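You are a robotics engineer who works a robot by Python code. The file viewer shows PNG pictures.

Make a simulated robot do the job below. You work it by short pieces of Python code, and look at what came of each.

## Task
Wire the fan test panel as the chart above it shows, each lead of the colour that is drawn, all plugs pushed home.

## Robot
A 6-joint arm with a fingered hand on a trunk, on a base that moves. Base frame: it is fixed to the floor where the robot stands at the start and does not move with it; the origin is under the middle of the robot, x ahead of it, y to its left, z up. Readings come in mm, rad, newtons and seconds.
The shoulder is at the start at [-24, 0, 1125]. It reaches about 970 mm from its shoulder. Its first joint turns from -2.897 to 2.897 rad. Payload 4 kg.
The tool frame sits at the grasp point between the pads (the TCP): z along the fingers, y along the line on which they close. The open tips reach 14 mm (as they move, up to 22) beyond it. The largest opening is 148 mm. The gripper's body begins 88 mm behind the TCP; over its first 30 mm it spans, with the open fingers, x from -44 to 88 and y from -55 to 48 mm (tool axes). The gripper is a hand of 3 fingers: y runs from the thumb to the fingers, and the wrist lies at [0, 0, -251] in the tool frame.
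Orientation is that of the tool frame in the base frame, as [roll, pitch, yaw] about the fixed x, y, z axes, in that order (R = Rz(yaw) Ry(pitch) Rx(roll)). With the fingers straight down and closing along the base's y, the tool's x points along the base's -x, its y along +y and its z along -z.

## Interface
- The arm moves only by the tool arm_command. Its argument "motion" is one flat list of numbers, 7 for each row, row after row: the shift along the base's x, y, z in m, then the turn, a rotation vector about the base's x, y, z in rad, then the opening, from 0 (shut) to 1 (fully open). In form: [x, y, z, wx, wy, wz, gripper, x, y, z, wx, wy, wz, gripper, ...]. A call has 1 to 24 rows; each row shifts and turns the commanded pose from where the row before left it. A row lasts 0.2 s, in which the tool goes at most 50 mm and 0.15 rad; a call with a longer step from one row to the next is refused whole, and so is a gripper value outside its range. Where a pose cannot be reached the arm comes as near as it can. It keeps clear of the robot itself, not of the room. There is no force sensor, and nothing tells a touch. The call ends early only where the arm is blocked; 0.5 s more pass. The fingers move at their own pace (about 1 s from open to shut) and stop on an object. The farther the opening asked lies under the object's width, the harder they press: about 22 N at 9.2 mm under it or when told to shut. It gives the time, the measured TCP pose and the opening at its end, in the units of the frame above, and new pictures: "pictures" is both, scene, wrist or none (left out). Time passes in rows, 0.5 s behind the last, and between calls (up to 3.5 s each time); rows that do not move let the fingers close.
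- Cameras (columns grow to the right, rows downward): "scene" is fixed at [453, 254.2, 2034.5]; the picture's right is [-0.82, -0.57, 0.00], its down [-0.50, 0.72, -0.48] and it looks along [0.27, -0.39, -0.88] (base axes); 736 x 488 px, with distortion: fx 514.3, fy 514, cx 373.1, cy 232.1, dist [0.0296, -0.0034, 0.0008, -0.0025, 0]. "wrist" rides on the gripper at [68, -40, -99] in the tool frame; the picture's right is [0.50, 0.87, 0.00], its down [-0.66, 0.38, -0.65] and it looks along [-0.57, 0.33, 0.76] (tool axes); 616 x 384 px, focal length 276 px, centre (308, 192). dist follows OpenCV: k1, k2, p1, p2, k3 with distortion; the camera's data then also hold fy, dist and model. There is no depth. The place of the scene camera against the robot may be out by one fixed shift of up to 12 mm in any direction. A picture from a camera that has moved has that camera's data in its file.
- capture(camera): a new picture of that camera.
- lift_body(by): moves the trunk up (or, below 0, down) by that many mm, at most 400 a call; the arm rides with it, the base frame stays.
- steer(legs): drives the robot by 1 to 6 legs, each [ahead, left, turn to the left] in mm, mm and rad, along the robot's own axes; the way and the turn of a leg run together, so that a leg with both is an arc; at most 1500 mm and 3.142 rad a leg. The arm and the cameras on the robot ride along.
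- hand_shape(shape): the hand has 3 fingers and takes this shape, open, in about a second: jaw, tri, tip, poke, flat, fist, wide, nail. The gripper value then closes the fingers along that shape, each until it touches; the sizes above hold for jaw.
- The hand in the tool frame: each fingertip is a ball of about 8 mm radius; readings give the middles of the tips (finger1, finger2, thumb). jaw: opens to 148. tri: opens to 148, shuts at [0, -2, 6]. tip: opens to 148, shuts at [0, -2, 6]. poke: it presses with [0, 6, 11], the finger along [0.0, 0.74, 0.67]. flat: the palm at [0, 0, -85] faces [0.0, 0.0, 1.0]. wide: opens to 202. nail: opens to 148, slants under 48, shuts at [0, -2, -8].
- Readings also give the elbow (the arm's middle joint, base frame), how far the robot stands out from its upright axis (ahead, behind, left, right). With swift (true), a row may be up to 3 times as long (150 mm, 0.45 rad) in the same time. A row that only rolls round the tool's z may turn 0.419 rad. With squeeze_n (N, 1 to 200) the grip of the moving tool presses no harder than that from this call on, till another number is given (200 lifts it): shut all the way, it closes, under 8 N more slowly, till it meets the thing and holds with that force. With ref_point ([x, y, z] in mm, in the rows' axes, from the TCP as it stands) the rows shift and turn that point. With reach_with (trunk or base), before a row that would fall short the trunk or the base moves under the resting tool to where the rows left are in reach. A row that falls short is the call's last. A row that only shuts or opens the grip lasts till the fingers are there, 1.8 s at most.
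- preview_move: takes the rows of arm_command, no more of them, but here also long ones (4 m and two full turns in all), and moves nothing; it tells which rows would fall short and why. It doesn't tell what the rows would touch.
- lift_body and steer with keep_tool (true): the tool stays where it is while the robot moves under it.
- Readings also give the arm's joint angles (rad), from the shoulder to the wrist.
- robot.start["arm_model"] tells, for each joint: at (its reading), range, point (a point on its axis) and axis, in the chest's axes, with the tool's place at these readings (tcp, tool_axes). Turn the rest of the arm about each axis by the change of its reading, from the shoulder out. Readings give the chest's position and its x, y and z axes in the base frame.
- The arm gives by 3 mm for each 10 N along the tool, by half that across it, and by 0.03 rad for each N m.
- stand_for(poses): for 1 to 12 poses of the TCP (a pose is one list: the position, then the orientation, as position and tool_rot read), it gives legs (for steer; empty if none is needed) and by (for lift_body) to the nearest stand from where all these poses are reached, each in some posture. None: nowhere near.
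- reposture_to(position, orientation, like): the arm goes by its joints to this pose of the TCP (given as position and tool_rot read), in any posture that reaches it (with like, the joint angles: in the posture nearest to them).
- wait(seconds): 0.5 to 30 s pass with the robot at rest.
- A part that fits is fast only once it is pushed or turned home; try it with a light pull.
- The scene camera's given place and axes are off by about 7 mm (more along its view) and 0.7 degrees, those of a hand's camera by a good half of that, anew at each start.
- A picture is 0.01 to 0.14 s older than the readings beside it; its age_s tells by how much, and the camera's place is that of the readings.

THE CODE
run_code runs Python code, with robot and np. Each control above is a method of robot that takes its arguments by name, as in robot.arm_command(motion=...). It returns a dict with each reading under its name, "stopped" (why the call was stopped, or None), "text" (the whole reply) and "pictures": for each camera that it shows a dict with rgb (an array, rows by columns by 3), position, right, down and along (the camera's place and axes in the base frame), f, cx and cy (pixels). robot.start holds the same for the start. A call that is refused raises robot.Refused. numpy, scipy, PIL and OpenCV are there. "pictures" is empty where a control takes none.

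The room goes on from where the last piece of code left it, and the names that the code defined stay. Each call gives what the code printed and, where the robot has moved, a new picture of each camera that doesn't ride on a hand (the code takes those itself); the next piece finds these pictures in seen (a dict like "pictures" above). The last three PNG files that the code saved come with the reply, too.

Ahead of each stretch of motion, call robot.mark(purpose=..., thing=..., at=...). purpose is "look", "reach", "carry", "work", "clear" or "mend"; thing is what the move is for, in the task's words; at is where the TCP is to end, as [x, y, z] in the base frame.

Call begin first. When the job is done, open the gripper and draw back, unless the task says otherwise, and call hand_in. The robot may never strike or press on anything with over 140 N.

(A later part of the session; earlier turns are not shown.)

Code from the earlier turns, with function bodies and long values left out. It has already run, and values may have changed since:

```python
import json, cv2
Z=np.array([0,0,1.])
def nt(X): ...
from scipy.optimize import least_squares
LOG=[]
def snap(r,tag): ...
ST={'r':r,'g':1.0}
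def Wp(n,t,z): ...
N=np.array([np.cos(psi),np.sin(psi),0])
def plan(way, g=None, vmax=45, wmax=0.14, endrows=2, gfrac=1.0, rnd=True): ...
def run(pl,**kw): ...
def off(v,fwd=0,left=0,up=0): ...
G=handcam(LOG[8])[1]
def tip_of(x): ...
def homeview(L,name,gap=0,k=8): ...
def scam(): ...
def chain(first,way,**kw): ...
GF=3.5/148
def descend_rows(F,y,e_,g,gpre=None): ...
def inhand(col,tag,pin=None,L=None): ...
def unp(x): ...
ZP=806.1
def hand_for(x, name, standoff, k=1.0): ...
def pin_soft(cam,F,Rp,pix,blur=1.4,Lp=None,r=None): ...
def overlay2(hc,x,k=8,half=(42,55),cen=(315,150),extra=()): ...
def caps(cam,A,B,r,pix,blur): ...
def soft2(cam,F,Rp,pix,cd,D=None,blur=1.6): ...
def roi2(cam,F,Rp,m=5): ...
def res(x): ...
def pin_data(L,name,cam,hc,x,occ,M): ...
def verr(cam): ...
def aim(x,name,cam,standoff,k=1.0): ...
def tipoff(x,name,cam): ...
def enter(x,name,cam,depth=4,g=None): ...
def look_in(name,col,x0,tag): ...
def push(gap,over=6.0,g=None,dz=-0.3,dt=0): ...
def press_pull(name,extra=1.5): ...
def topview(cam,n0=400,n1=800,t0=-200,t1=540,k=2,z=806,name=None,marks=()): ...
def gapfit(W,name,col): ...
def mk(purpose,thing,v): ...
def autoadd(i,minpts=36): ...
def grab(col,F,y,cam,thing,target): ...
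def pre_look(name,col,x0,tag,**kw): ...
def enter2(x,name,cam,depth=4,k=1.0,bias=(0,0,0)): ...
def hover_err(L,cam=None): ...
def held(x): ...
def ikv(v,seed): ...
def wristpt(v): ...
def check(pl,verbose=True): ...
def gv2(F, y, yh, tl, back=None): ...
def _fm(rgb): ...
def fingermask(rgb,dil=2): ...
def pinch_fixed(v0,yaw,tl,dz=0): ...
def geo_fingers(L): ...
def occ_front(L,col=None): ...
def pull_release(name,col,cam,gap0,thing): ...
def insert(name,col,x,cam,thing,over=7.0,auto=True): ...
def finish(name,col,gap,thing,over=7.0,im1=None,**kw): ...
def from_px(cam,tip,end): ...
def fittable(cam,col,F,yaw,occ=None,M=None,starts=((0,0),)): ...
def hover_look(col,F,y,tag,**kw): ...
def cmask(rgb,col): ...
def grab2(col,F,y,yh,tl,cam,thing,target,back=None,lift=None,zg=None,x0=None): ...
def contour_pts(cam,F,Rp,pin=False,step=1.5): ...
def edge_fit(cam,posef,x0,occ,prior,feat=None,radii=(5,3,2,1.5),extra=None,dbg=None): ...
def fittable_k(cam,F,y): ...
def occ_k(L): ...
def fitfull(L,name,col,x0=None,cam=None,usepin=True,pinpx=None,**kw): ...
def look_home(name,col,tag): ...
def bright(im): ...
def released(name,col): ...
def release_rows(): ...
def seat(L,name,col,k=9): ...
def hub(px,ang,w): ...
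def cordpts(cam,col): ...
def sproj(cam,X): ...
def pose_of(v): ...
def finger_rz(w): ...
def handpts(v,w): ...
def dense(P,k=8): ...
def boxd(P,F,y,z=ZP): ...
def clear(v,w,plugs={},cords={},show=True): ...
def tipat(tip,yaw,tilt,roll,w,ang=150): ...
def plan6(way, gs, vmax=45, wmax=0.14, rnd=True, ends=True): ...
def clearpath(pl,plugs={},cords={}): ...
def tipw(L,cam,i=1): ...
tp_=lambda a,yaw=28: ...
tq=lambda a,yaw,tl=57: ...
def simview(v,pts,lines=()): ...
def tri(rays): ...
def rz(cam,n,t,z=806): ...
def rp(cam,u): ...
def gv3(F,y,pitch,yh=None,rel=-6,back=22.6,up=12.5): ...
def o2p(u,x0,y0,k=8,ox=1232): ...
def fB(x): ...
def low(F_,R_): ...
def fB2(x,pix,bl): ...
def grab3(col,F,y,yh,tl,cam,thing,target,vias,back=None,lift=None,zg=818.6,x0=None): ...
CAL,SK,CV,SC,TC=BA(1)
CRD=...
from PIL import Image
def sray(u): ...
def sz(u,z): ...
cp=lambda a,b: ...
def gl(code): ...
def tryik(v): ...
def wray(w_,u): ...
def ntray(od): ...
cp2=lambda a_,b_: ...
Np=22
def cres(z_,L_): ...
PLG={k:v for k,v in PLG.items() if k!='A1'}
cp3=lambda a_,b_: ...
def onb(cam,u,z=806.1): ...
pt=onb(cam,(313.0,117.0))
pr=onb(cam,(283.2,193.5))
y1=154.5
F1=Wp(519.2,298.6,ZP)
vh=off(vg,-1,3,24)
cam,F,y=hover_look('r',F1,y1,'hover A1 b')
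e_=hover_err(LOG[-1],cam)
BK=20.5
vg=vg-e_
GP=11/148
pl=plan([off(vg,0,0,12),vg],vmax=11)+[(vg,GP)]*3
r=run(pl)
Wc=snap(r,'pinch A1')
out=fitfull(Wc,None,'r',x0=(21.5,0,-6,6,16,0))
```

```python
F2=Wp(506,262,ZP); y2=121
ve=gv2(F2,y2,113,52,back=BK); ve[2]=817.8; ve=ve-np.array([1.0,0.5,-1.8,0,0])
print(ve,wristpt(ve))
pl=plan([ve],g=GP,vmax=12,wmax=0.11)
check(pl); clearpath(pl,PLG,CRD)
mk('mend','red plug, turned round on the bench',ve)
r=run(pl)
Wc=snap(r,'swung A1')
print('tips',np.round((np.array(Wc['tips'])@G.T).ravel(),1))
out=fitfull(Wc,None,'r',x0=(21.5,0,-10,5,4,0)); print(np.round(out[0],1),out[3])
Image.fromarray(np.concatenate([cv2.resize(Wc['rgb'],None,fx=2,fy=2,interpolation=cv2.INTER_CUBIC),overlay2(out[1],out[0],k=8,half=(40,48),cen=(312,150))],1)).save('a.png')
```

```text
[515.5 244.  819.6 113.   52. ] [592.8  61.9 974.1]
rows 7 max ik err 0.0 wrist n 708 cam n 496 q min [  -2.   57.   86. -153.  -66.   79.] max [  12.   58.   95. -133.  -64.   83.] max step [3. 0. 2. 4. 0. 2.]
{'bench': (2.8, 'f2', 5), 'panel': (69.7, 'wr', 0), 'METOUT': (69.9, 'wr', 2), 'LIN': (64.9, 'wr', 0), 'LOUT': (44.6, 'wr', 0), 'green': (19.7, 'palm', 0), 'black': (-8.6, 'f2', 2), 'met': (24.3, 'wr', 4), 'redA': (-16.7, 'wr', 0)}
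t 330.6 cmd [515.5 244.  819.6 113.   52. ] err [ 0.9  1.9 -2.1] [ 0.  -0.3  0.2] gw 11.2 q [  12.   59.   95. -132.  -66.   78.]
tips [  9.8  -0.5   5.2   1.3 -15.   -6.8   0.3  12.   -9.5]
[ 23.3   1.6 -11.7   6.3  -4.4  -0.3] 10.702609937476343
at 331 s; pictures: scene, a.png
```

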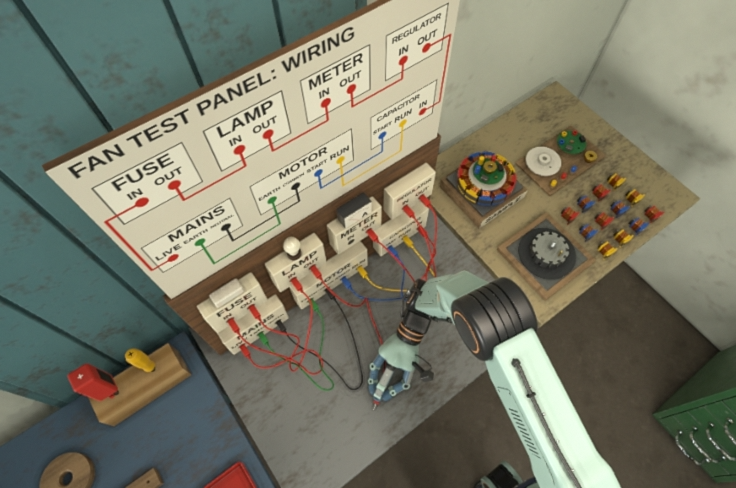

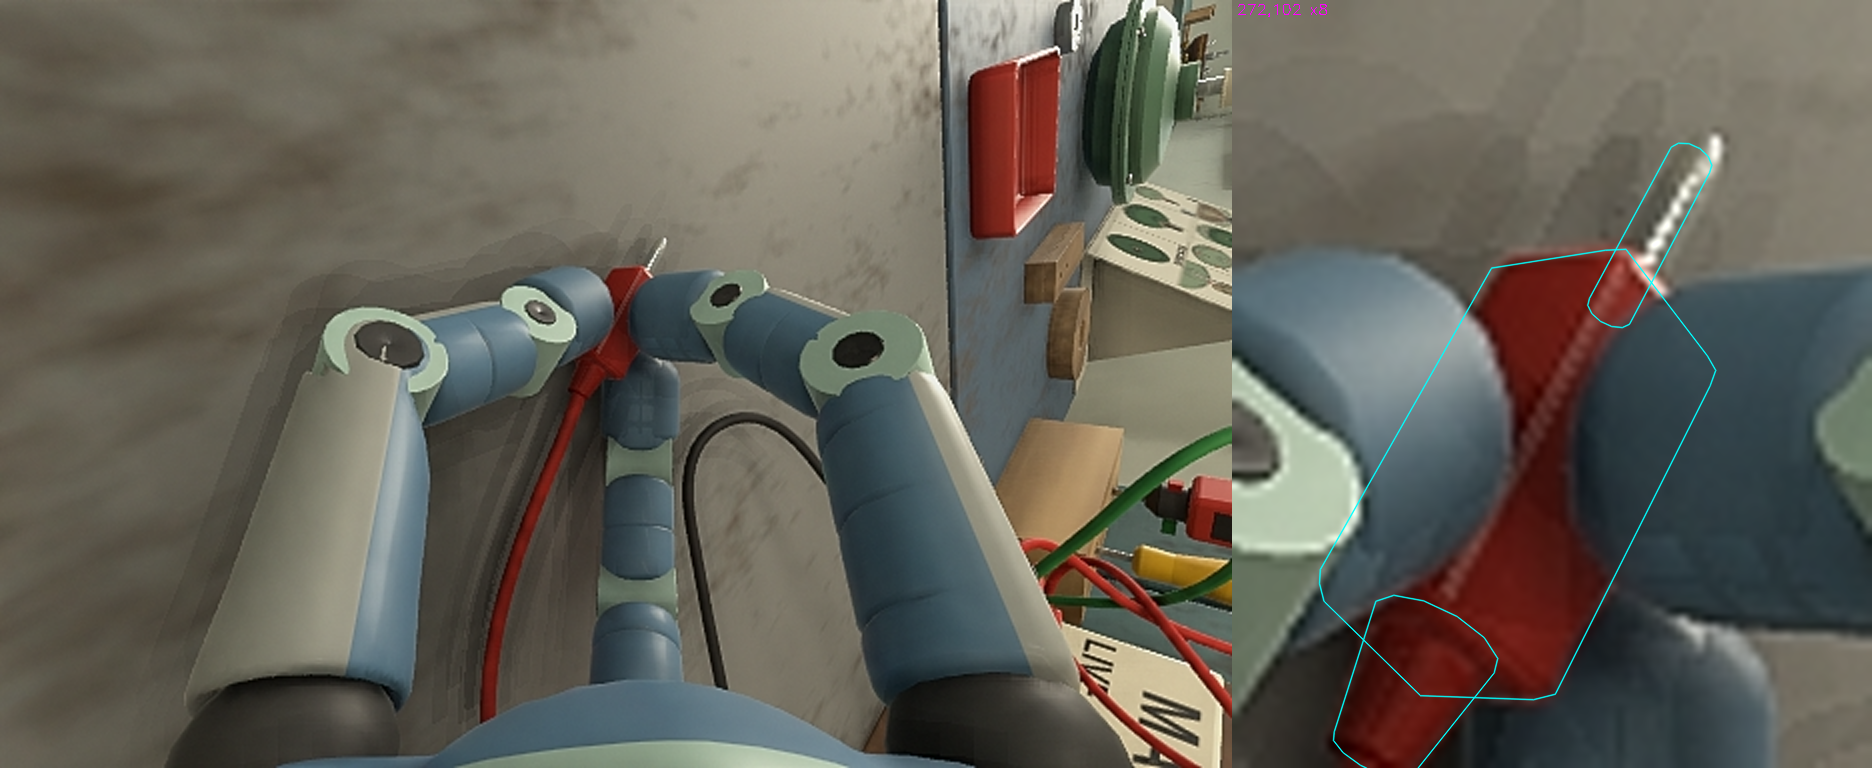

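```python
v0=np.array(ST['cmd'],float)
vg=v0+np.array([3.0*np.cos(np.radians(119)),3.0*np.sin(np.radians(119)),-0.5,5.5,0])
mk('mend','red plug, gripped square for METER IN',vg)
pl=[(v0,21/148),(vg,21/148),(vg,21/148)]+[(vg,GF)]*2
check(pl)
r=run(pl)
Wc=snap(r,'closed')
print('tips',np.round((np.array(Wc['tips'])@G.T).ravel(),1))
out=fitfull(Wc,None,'r',x0=(21.5,0,-12,1,-2,0)); print(np.round(out[0],1),out[3])
Image.fromarray(np.concatenate([cv2.resize(Wc['rgb'],None,fx=2,fy=2,interpolation=cv2.INTER_CUBIC),overlay2(out[1],out[0],k=8,half=(40,48),cen=(312,150))],1)).save('a.png')
xx=out[0]
if 18.5<xx[0]<23 and abs(xx[3])<5:
    robot.mark(purpose='carry',thing='red lead to METER IN',at=[float(a_) for a_ in SK['METIN']-N*24+Z*12])
    lf=np.array([0,-2,0,-4,0.])
    r=run([(off(vg,0,0,4),GF),(off(vg,0,0,11)+lf*0.35,GF),(off(vg,-2,0,23)+lf,GF)])
    W=snap(r,'lift')
    out=fitfull(W,None,'r',x0=(21,0,-14,1,-8,0)); x=out[0]
    print('tips',np.round((np.array(W['tips'])@G.T).ravel(),1),np.round(x,1),out[3])
    Image.fromarray(np.concatenate([cv2.resize(W['rgb'],None,fx=2,fy=2,interpolation=cv2.INTER_CUBIC),overlay2(out[1],out[0],k=8,half=(40,48),cen=(312,158))],1)).save('b.png')
```

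```text
rows 5 max ik err 0.0 wrist n 673 cam n 462 q min [  10.   58.   92. -137.  -68.   79.] max [  12.   59.   95. -133.  -66.   79.] max step [1. 1. 3. 4. 2. 0.]
t 333.5 cmd [514.1 246.6 819.1 118.5  52. ] err [ 2.2  0.9 -0.4] [-0.1 -0.  -0.1] gw 5.6 q [  10.   59.   91. -136.  -69.   79.]
tips [ 5.9 -0.2  2.7  2.1 -6.  -4.3  0.4  6.9 -6. ]
[ 39.3   3.8 -14.4   5.1  -3.9  -0. ] 9.45502667362505
at 334 s; pictures: scene, a.png
```

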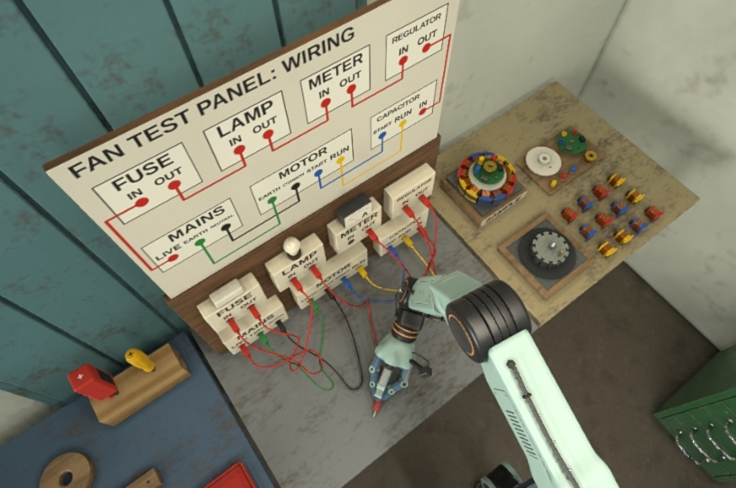

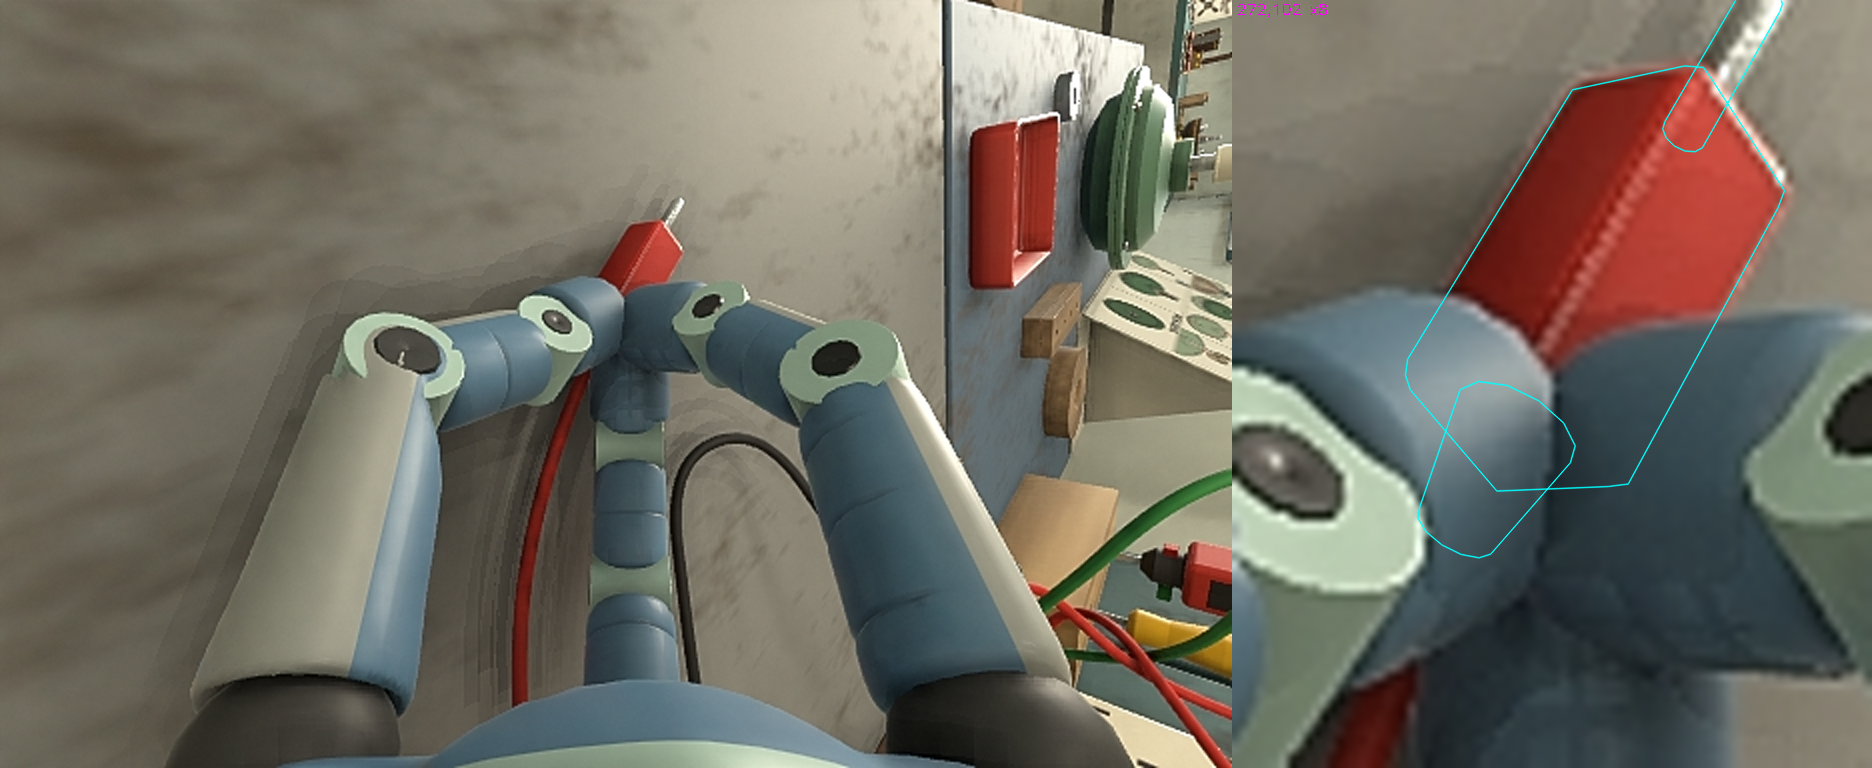

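```python
y1=123.6; F1=Wp(494.3,280.2,ZP)
v0=np.array(ST['cmd'],float)
vg=gv2(F1,y1,122,52,back=21.5); vh=off(vg,-6,5,22)
print(vg,wristpt(vg)); clear(vg,25,PLG,CRD)
pl=[(off(v0,0,0,1.5),25/148),(off(v0,1,0,9),25/148),(0.35*off(v0,1,0,24)+0.65*vh,25/148),(vh,25/148)]
check(pl)
mk('mend','red plug for METER IN',vg)
run(pl)
cam,F,y=hover_look('r',F1,y1,'hover A1 c')
print(nt(F),y)
```

```text
[506.2 262.3 818.8 122.   52. ] [611.   94.6 973.3]
{'bench': (-0.8, 'f2'), 'panel': (112.6, 'wr'), 'METOUT': (92.8, 'wr'), 'LIN': (175.7, 'wr'), 'LOUT': (141.6, 'wr'), 'green': (86.3, 'f1'), 'black': (2.4, 'f2'), 'met': (25.1, 'wr'), 'redA': (7.7, 'f2')}
rows 4 max ik err 0.0 wrist n 674 cam n 462 q min [   9.   56.   92. -139.  -70.   79.] max [  10.   59.   94. -137.  -68.   80.] max step [1. 2. 1. 1. 1. 0.]
t 335.0 cmd [505.1 254.6 840.8 122.   52. ] err [ 1.7 -0.1 -1.8] [-0.3 -0.1  0.1] gw 23.2 q [   9.   57.   93. -139.  -69.   80.]
plug [487.8 270.6 806.1] 156.6 rms 0.102
[487.8 270.6 806.1] 156.58331413978743
at 335 s; pictures: scene, a.png
```

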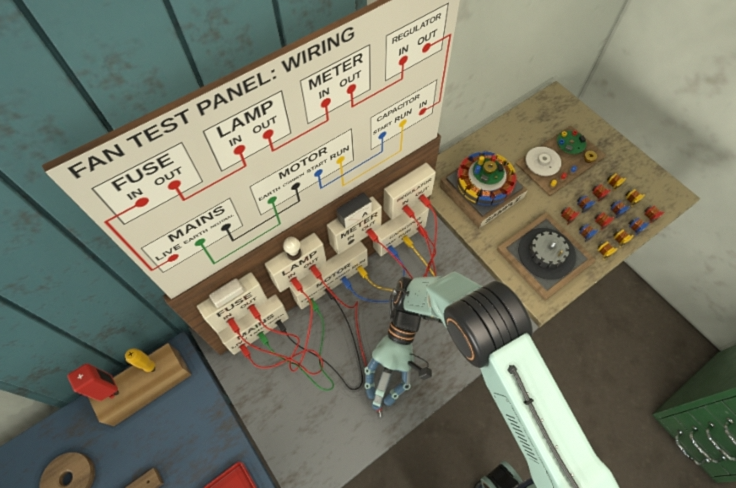

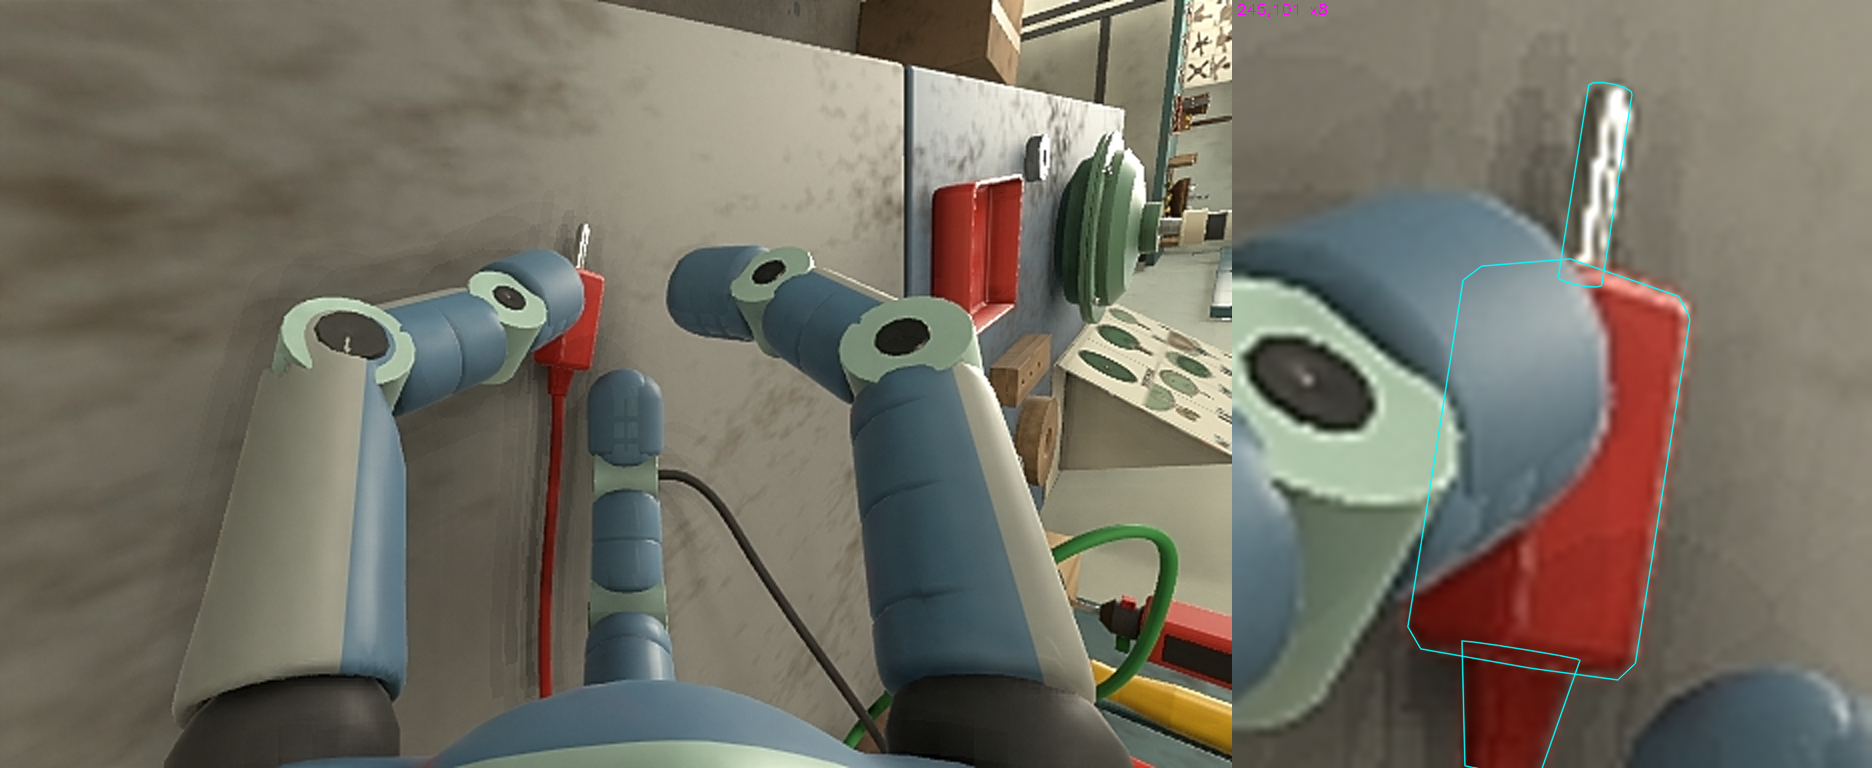

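```python
sc=scam()
Image.fromarray(sc['rgb'][255:425,280:450]).resize((1020,1020),Image.BICUBIC).save('a.png')
```

```text
at 335 s; pictures: a.png
```

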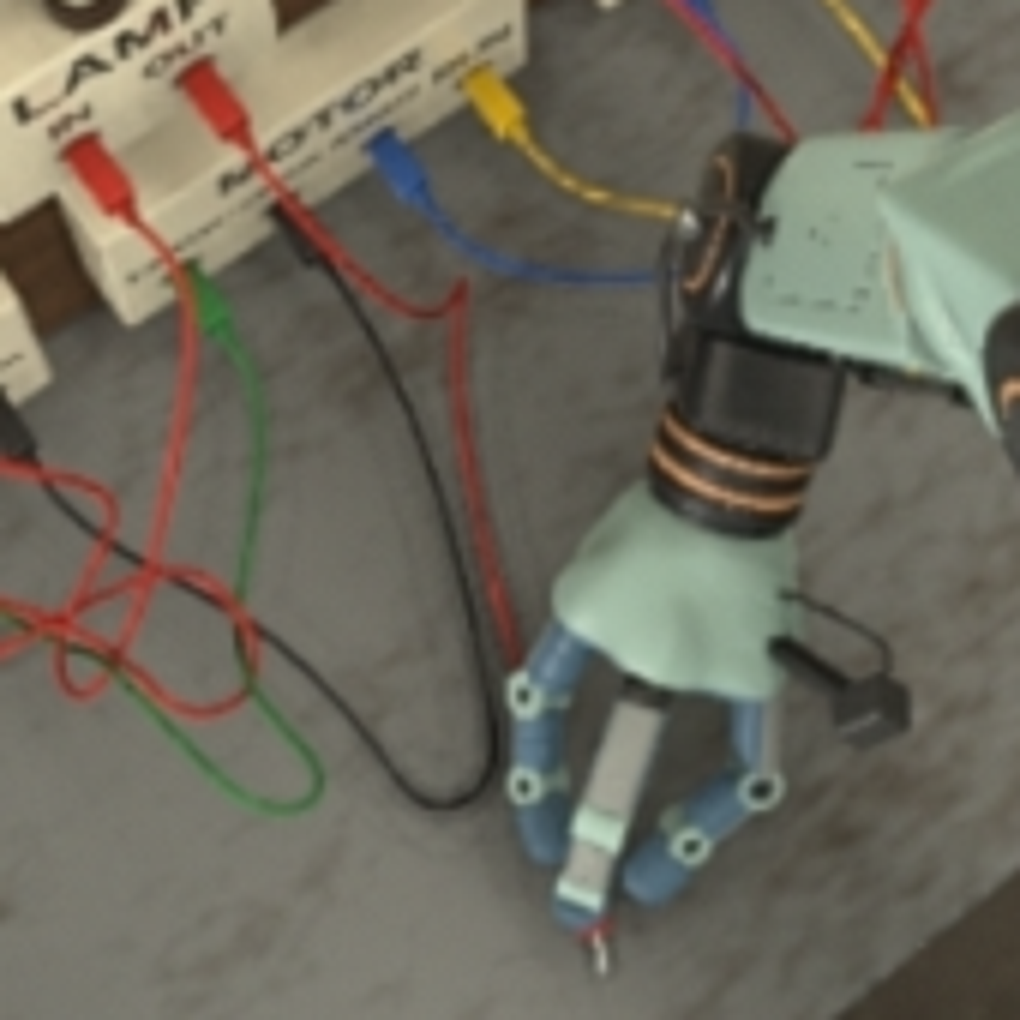

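```python
rays=[ntray(sray(cp2(a_,b_))) for a_,b_ in [(265,170),(320,245),(370,295),(415,316),(448,305),(464,280),(458,380),(466,460),(488,560),(513,665)]]
rays+=[ntray(rp(cam,(a_/2,b_/2))) for a_,b_ in [(557,430),(552,520),(547,610),(545,690)]]
hh=np.array([np.cos(np.radians(y)),np.sin(np.radians(y)),0])
Pend=nt(F)-36*hh
P0=np.array([[738,233,1028.5],[700,228,1005],[685,205,960],[690,180,900],[670,190,840],[620,212,808],[570,235,803],Pend])
s_=np.r_[0,np.cumsum(np.linalg.norm(np.diff(P0,axis=0),axis=1))]
Pi=np.c_[[np.interp(np.linspace(0,s_[-1],Np),s_,P0[:,k]) for k in range(3)]].T
def cres(z_,L_):
    P=z_.reshape(-1,3); ds=L_/(Np-1)
    Pe=np.r_[[P[0]+[ds,0,0]],P,[P[-1]+ds*hh]]
    r=[(np.linalg.norm(np.diff(P,axis=0),axis=1)-ds)*2,(Pe[2:]-2*Pe[1:-1]+Pe[:-2]).ravel()*0.25,(P[0]-P0[0])*3,(P[-1]-P0[-1])*3,np.minimum(P[:,2]-802,0)*2]
    D=np.concatenate([np.linspace(P[i],P[i+1],10,endpoint=False) for i in range(Np-1)])
    for o_,d_ in rays:
        e=D-o_; e=e-np.outer(e@d_,d_); r.append([np.linalg.norm(e,axis=1).min()])
    return np.concatenate(r)
for L_ in (400,420,440):
    so=least_squares(cres,Pi.ravel(),args=(L_,),max_nfev=80)
    P=so.x.reshape(-1,3); print(L_,round(so.cost,1),np.round(so.fun[-len(rays):],1)); print(np.round(P[::2]).astype(int).tolist())
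    if L_==420: CRD['redA']=dense(P[:-3],3)
def armclear(v,C):
    p_,R_=pose_of(v); out=[]
    for zz,rr in ((-100,50),(-125,44),(-150,35),(-180,38),(-215,42),(-251,48)):
        out.append(np.linalg.norm(np.array(C)-nt(p_+R_[:,2]*zz),axis=1).min()-rr)
    return np.round(out)
for yh in (156,150,146,142):
    for tl in (52,49):
        v=gv2(F,y,yh,tl,back=20); print(yh,tl,np.round(wristpt(v)),armclear(v,CRD['redA']),end=' '); clear(v,25,PLG,{k:CRD[k] for k in ('met','green','black')})
```

```text
400 1431.6 [ 0.8  0.5  0.2  0.7  0.9  1.7  0.4  0.9  1.7 21.2  2.8 11.5 22.4 37.9]
[[738, 233, 1028], [707, 229, 1006], [689, 219, 974], [685, 195, 945], [690, 184, 913], [674, 200, 883], [644, 217, 866], [607, 226, 860], [570, 215, 860], [563, 231, 848], [536, 245, 818]]
420 1396.4 [ 0.9  0.3  0.1  0.2  0.7  1.5  0.9  0.4  2.  20.5  2.9 11.5 22.3 37.4]
[[738, 233, 1029], [706, 230, 1006], [687, 218, 973], [686, 196, 940], [700, 178, 907], [681, 195, 877], [648, 215, 864], [610, 226, 858], [570, 214, 860], [564, 230, 850], [536, 244, 818]]
440 1360.0 [ 0.9  0.5  0.2  0.4  0.5  0.8  0.3  0.6  1.9 20.3  2.9 11.5 22.  36.8]
[[738, 233, 1029], [702, 230, 1010], [684, 218, 975], [686, 195, 941], [700, 178, 906], [685, 193, 872], [651, 213, 858], [611, 225, 856], [570, 214, 860], [564, 230, 852], [536, 244, 819]]
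156 52 [687. 182. 973.] [-25.  -6.  18.  14. -16. -16.] {'bench': (-0.8, 'f2'), 'panel': (36.8, 'wr'), 'METOUT': (65.4, 'wr'), 'LIN': (64.8, 'wr'), 'LOUT': (35.1, 'wr'), 'met': (50.6, 'wr'), 'green': (44.4, 'palm'), 'black': (-8.2, 'f2')}
156 49 [679. 186. 983.] [-20.  -2.  25.  18. -10. -14.] {'bench': (-0.7, 'f2'), 'panel': (44.9, 'wr'), 'METOUT': (69.2, 'wr'), 'LIN': (63.3, 'wr'), 'LOUT': (35.1, 'wr'), 'met': (54.8, 'wr'), 'green': (42.6, 'palm'), 'black': (-6.1, 'f2')}
150 52 [677. 164. 973.] [-27.  -6.  22.  20.  -3.  -1.] {'bench': (-0.8, 'f2'), 'panel': (46.2, 'wr'), 'METOUT': (58.4, 'wr'), 'LIN': (83.8, 'wr'), 'LOUT': (51.4, 'wr'), 'met': (34.7, 'wr'), 'green': (53.0, 'palm'), 'black': (-8.8, 'f2')}
150 49 [670. 168. 983.] [-23.  -2.  26.  25.   3.   3.] {'bench': (-0.7, 'f2'), 'panel': (53.9, 'wr'), 'METOUT': (62.8, 'wr'), 'LIN': (81.7, 'wr'), 'LOUT': (50.6, 'wr'), 'met': (40.6, 'wr'), 'green': (50.7, 'palm'), 'black': (-7.1, 'f2')}
146 52 [670. 152. 973.] [-29.  -5.  24.  26.   8.  10.] {'bench': (-0.8, 'f2'), 'panel': (53.5, 'wr'), 'METOUT': (56.7, 'wr'), 'LIN': (96.9, 'wr'), 'LOUT': (63.3, 'wr'), 'met': (25.6, 'wr'), 'green': (58.5, 'palm'), 'black': (-8.5, 'f2')}
146 49 [663. 157. 983.] [-24.  -2.  28.  30.  13.  14.] {'bench': (-0.7, 'f2'), 'panel': (60.8, 'wr'), 'METOUT': (61.2, 'wr'), 'LIN': (94.4, 'wr'), 'LOUT': (62.1, 'wr'), 'met': (32.8, 'wr'), 'green': (56.0, 'palm'), 'black': (-6.9, 'f2')}
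142 52 [662. 141. 973.] [-29.  -4.  26.  34.  19.  21.] {'bench': (-0.8, 'f2'), 'panel': (61.6, 'wr'), 'METOUT': (57.5, 'wr'), 'LIN': (110.0, 'wr'), 'LOUT': (75.8, 'wr'), 'met': (18.8, 'wr'), 'green': (63.8, 'palm'), 'black': (-8.5, 'f2')}
142 49 [655. 146. 983.] [-25.  -1.  30.  37.  23.  25.] {'bench': (-0.7, 'f2'), 'panel': (68.6, 'wr'), 'METOUT': (61.9, 'wr'), 'LIN': (107.2, 'wr'), 'LOUT': (74.2, 'wr'), 'met': (26.7, 'wr'), 'green': (61.0, 'palm'), 'black': (-6.5, 'f2')}
at 335 s; pictures: none, as the robot has not moved
```

```python
for a_,b_ in [(557,430),(552,520),(547,610),(545,690)]: print(onb(cam,(a_/2,b_/2),803).round(0), onb(cam,(a_/2,b_/2),820).round(0))
for a_,b_ in [(464,280),(458,380),(466,460),(488,560),(513,665)]: print(sz(cp2(a_,b_),803).round(0),sz(cp2(a_,b_),850).round(0))
print(rays[-1],Pend)
```

```text
[532. 256. 803.] [525. 245. 820.]
[559. 249. 803.] [548. 238. 820.]
[586. 241. 803.] [572. 231. 820.]
[612. 235. 803.] [594. 226. 820.]
[734. 157. 803.] [719. 166. 850.]
[700. 185. 803.] [686. 193. 850.]
[670. 202. 803.] [657. 209. 850.]
[631. 219. 803.] [620. 225. 850.]
[591. 235. 803.] [581. 241. 850.]
(array([477.6, 168.4, 932.7]), array([ 0.8,  0.4, -0.8])) [520.9 256.3 806.1]
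at 335 s; pictures: none, as the robot has not moved
```

```python
rays=[(o_,d_/np.linalg.norm(d_)) for o_,d_ in rays]
for L_ in (400,420,440):
    so=least_squares(cres,Pi.ravel(),args=(L_,),max_nfev=80)
    P=so.x.reshape(-1,3); print(L_,round(so.cost,1),np.round(so.fun[-len(rays):],1)); print(np.round(P[::2]).astype(int).tolist())
    if L_==420: CRD['redA']=dense(P[:-3],3)
for yh in (156,151,147,143):
    for tl in (52,49):
        v=gv2(F,y,yh,tl,back=20); print(yh,tl,np.round(wristpt(v)),armclear(v,CRD['redA']))
```

```text
400 20.1 [0.9 0.3 0.2 0.5 0.9 0.9 0.6 0.2 0.3 0.8 0.7 0.1 0.4 0.9]
[[738, 233, 1029], [706, 230, 1009], [687, 219, 978], [686, 198, 948], [698, 180, 917], [697, 188, 881], [673, 200, 853], [644, 214, 833], [611, 226, 816], [577, 240, 808], [540, 251, 807]]
420 16.1 [0.9 0.1 0.1 0.3 0.1 0.3 0.1 0.1 0.4 0.4 0.5 0.5 0.4 0.5]
[[738, 233, 1029], [701, 231, 1014], [680, 218, 984], [683, 196, 951], [697, 179, 918], [698, 182, 879], [681, 196, 846], [651, 211, 825], [615, 226, 813], [578, 239, 808], [540, 251, 807]]
440 18.7 [0.9 0.3 0.2 0.  0.1 0.1 0.  0.4 0.7 0.4 0.5 0.5 0.3 0.5]
[[738, 233, 1028], [699, 231, 1014], [678, 216, 983], [684, 195, 947], [699, 178, 912], [705, 177, 871], [690, 190, 835], [658, 208, 815], [620, 224, 809], [581, 238, 809], [541, 250, 808]]
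156 52 [687. 182. 973.] [ 22.  41.  46.  14. -20. -23.]
156 49 [679. 186. 983.] [ 27.  46.  48.  18. -15. -20.]
151 52 [679. 167. 973.] [ 24.  42.  49.  19. -10. -11.]
151 49 [671. 171. 983.] [28. 48. 51. 22. -5. -8.]
147 52 [672. 155. 973.] [25. 44. 52. 24.  1. -0.]
147 49 [665. 160. 983.] [29. 49. 54. 27.  5.  3.]
143 52 [664. 144. 973.] [27. 47. 56. 31. 12. 12.]
143 49 [657. 149. 983.] [31. 51. 58. 33. 15. 15.]
at 335 s; pictures: none, as the robot has not moved
```

```python
F1=F.copy(); y1=y
vg=gv2(F1,y1,148,51.5,back=19.5); vh=off(vg,-3,4,22)
pl=plan([vh],g=25/148,vmax=10,wmax=0.12)
check(pl)
mk('mend','red plug for METER IN',vg)
run(pl)
cam,F,y=hover_look('r',F1,y1,'hover A1 d')
print(nt(F),y)
```

```text
rows 5 max ik err 0.0 wrist n 729 cam n 501 q min [   2.   57.   79. -155.  -82.   77.] max [   8.   61.   91. -141.  -72.   80.] max step [2. 1. 4. 4. 3. 1.]
t 336.4 cmd [506.  258.  840.8 148.   51.5] err [ 0.5  1.1 -1.2] [-0.1 -0.5 -0. ] gw 23.2 q [   2.   61.   79. -155.  -81.   77.]
plug [487.8 272.1 806.1] 157.0 rms 0.252
[487.8 272.1 806.1] 156.99205000741793
at 336 s; pictures: scene, a.png
```

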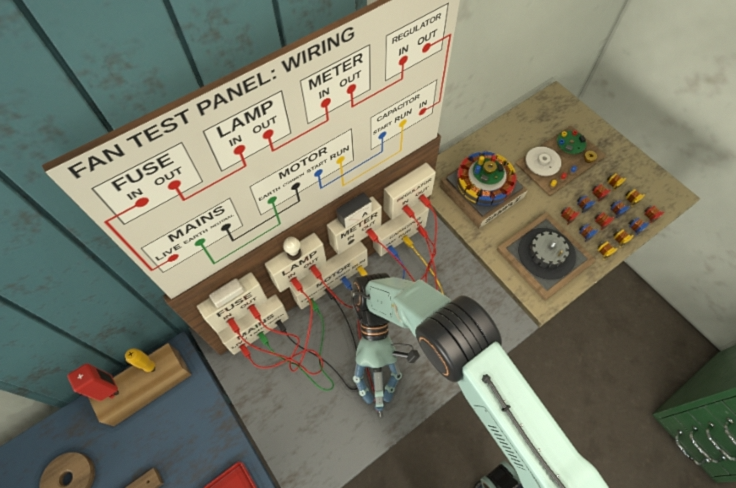

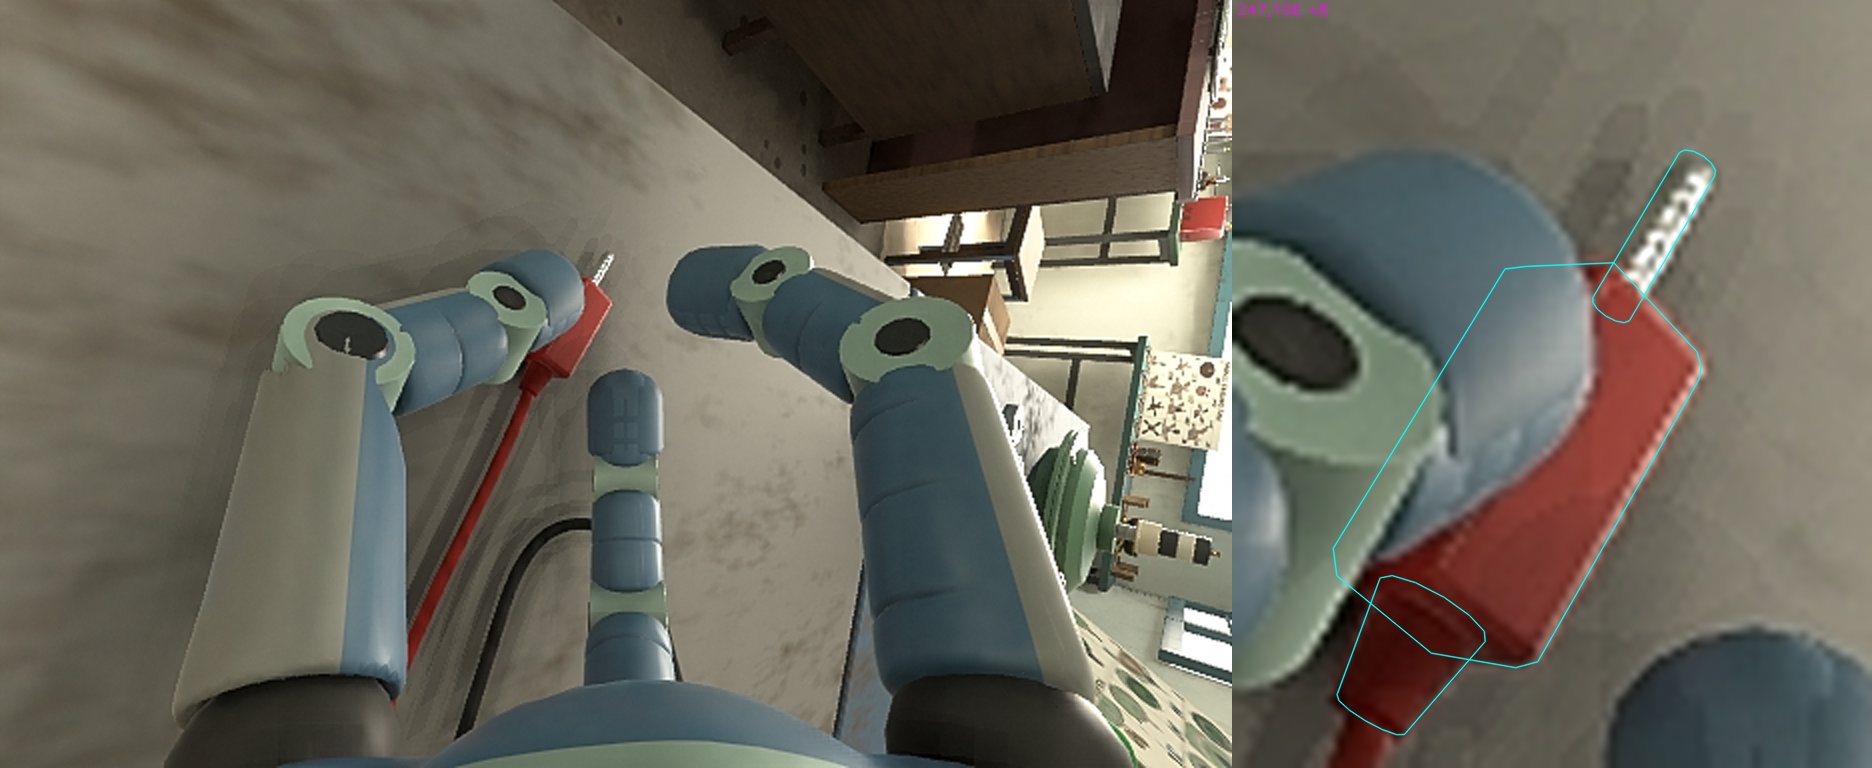

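```python
e_=hover_err(LOG[-1],cam); print('hover err',e_)
vg=gv2(F,y,150,52,back=19.5); vg[2]=817.9; vg=vg-e_
mk('mend','red plug for METER IN',vg)
pl=plan([off(vg,0,0,12),vg],vmax=11)+[(vg,GF)]*3
check(pl)
r=run(pl)
Wc=snap(r,'closed')
print('tips',np.round((np.array(Wc['tips'])@G.T).ravel(),1))
out=fitfull(Wc,None,'r',x0=(20.5,0,-12,4,-2,0)); print(np.round(out[0],1),out[3])
Image.fromarray(np.concatenate([cv2.resize(Wc['rgb'],None,fx=2,fy=2,interpolation=cv2.INTER_CUBIC),overlay2(out[1],out[0],k=8,half=(40,48),cen=(312,150))],1)).save('a.png')
xx=out[0]
if 17.5<xx[0]<22.5 and abs(xx[3])<8:
    robot.mark(purpose='carry',thing='red lead to METER IN',at=[float(a_) for a_ in SK['METIN']-N*24+Z*12])
    lf=np.array([1,-2,0,-4,0.])
    r=run([(off(vg,0,0,4),GF),(off(vg,0,0,11)+lf*0.35,GF),(off(vg,-2,0,23)+lf,GF)])
    W=snap(r,'lift')
    out=fitfull(W,None,'r',x0=(19.5,0,-14,2,-8,0)); x=out[0]
    print('tips',np.round((np.array(W['tips'])@G.T).ravel(),1),np.round(x,1),out[3])
    Image.fromarray(np.concatenate([cv2.resize(W['rgb'],None,fx=2,fy=2,interpolation=cv2.INTER_CUBIC),overlay2(out[1],out[0],k=8,half=(40,48),cen=(312,158))],1)).save('b.png')
```

```text
hover err [ 0.5  0.9 -0.5  0.   0. ]
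rows 7 max ik err 0.0 wrist n 733 cam n 504 q min [   1.   62.   76. -156.  -82.   77.] max [   1.   65.   78. -155.  -82.   77.] max step [1. 1. 1. 0. 0. 0.]
t 338.4 cmd [505.2 263.6 818.4 150.   52. ] err [ 1.5  0.6 -0.5] [ 0.2 -0.1 -0.2] gw 11.5 q [   1.   65.   76. -156.  -82.   76.]
tips [  5.2  -0.1   3.8   0.6 -12.3  -6.6   0.7   9.4  -6.6]
[ 19.3   1.1 -12.6   6.1  -7.6   0.5] 9.754889854884723
t 339.6 cmd [507.9 260.6 841.4 146.   52. ] err [ 0.2  0.9 -2.6] [ 0.1 -0.1 -0. ] gw 10.7 q [   2.   62.   79. -153.  -82.   78.]
tips [  2.3  -0.2   1.4   1.6 -13.3  -6.1   0.7   9.4  -6.6] [ 18.4   0.3 -15.8   4.5 -15.8  -0.2] 5.213906082635596
at 340 s; pictures: scene, a.png, b.png
```

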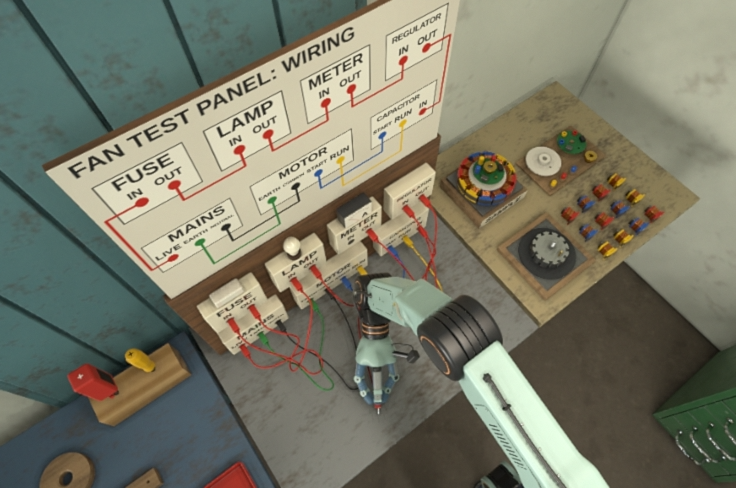

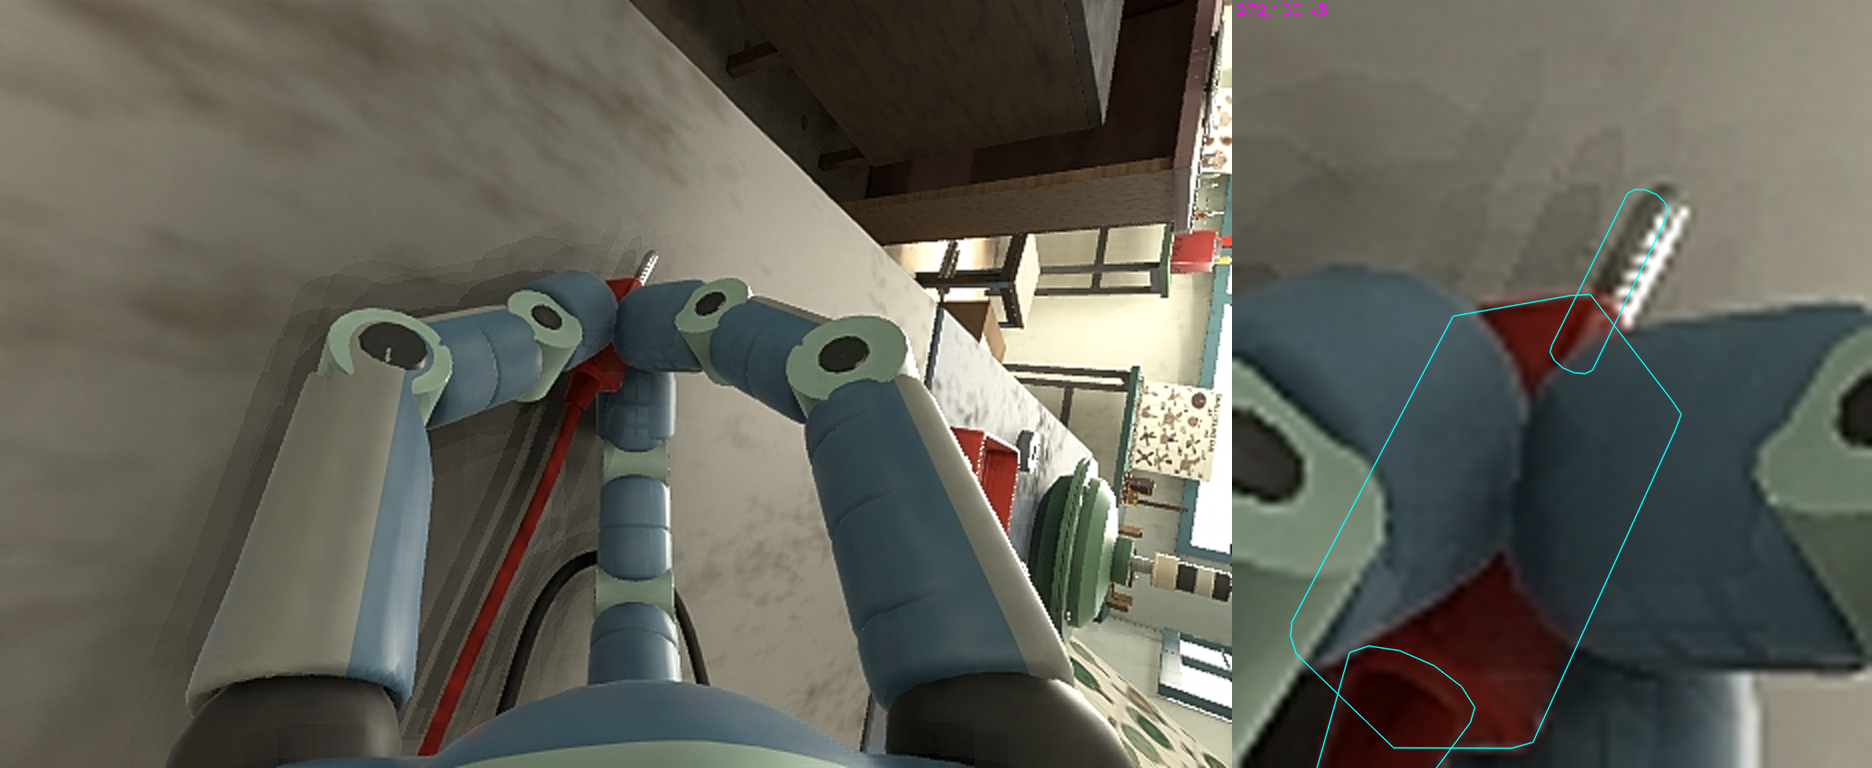

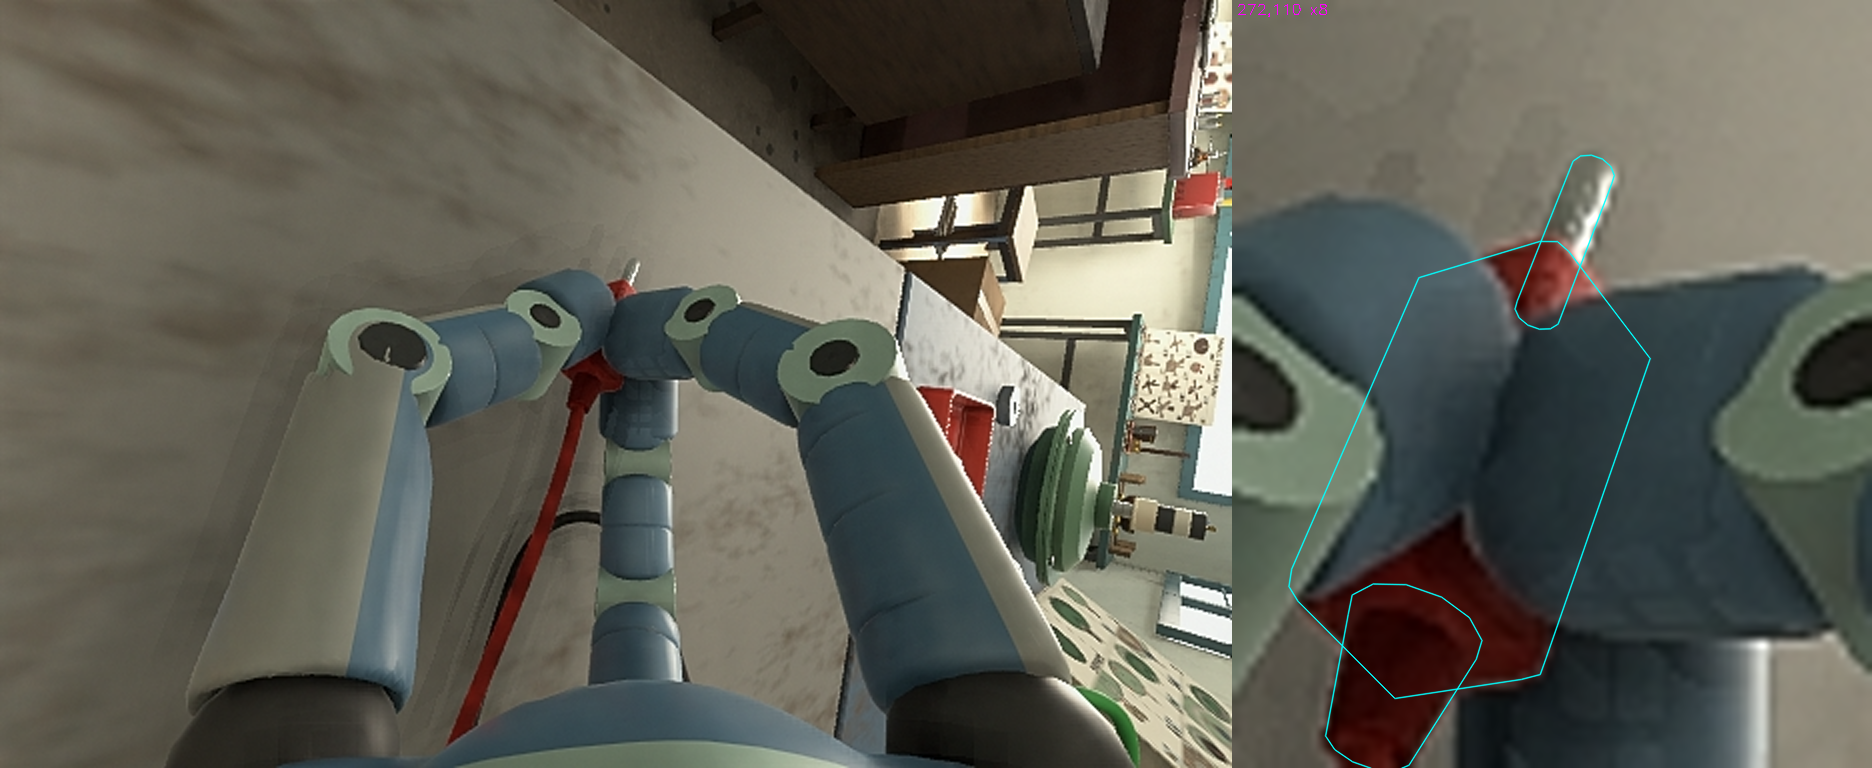

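```python
print(held(x))
vp=hand_for(x+np.array([0,0,-0.3,-1.5,-0.3,0]),'METIN',13)+np.array([-0.5,-0.7,2,0,0])
print(vp)
way=[[522,238,882,120,54],[560,195,960,80,58],[620,150,1020,40,63],[683,134,1050,3,67],vp]
pl=plan(way,vmax=32,wmax=0.13)
check(pl)
clearpath(pl,PLG,{k:CRD[k] for k in ('met','green','black')})
print(ST.get('g'),[round(e[1]*148,1) for e in pl][:3])
clear(vp+[27,0,-1,0,0],12,PLG,{k:CRD[k] for k in ('met',)})
```

```text
True
[ 734.2  131.3 1041.1   -3.    68.1]
rows 22 max ik err 0.0 wrist n 725 cam n 665 q min [   3.   24.   81. -151.  -81.   60.] max [ 25.  60. 132.   2. -45.  86.] max step [ 4.  3.  5. 14.  2.  5.]
{'bench': (28.3, 'f2', 0), 'panel': (32.0, 'f1', 21), 'METOUT': (29.6, 'f2', 21), 'LIN': (97.3, 'wr', 0), 'LOUT': (60.8, 'wr', 0), 'met': (4.2, 'wr', 1), 'green': (61.9, 'palm', 0), 'black': (18.9, 'f2', 0)}
0.02364864864864865 [np.float64(3.5), np.float64(3.5), np.float64(3.5)]
{'bench': (222.9, 'f2'), 'panel': (3.4, 'f1'), 'METOUT': (13.0, 'f2'), 'LIN': (97.4, 'th'), 'LOUT': (54.7, 'th'), 'met': (10.8, 'f2')}
at 340 s; pictures: none, as the robot has not moved
```

```python
way=[[510,240,890,120,53],[555,197,965,80,58],[620,150,1020,40,63],[683,134,1050,3,67],vp]
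pl=plan(way,vmax=32,wmax=0.13)
check(pl)
clearpath(pl,PLG,{k:CRD[k] for k in ('met','green','black')})
run(pl)
W,x,cam,to,an=pre_look('METIN','r',x,'metin_pre')
print(x,to,an)
```

```text
rows 22 max ik err 0.0 wrist n 723 cam n 665 q min [   3.   24.   82. -151.  -80.   60.] max [ 25.  59. 132.   2. -45.  86.] max step [ 4.  3.  5. 14.  2.  5.]
{'bench': (28.8, 'th', 0), 'panel': (32.0, 'f1', 21), 'METOUT': (29.6, 'f2', 21), 'LIN': (97.5, 'wr', 0), 'LOUT': (61.1, 'wr', 0), 'met': (10.7, 'wr', 1), 'green': (61.8, 'palm', 0), 'black': (19.5, 'f2', 0)}
t 344.5 cmd [ 734.2  131.3 1041.1   -3.    68.1] err [-0.2  0.9 -1.9] [0.1 0.2 0. ] gw 10.8 q [  3.  29. 122.   2. -45.  59.]
tips [  3.7   0.3   1.4   1.1 -13.2  -6.6   0.7   9.4  -6.6] 
 plug [ 18.9   0.  -15.6   3.6 -13.    0.1] cost 8.0 pin used True {'MCOM': 39, 'METIN': 48} 
 tip rel socket [-12.1  -0.4   1.6] angles [0.5 2.8]
[ 18.9   0.  -15.6   3.6 -13.    0.1] [-12.1  -0.4   1.6] [0.5 2.8]
at 345 s; pictures: scene, a.png
```

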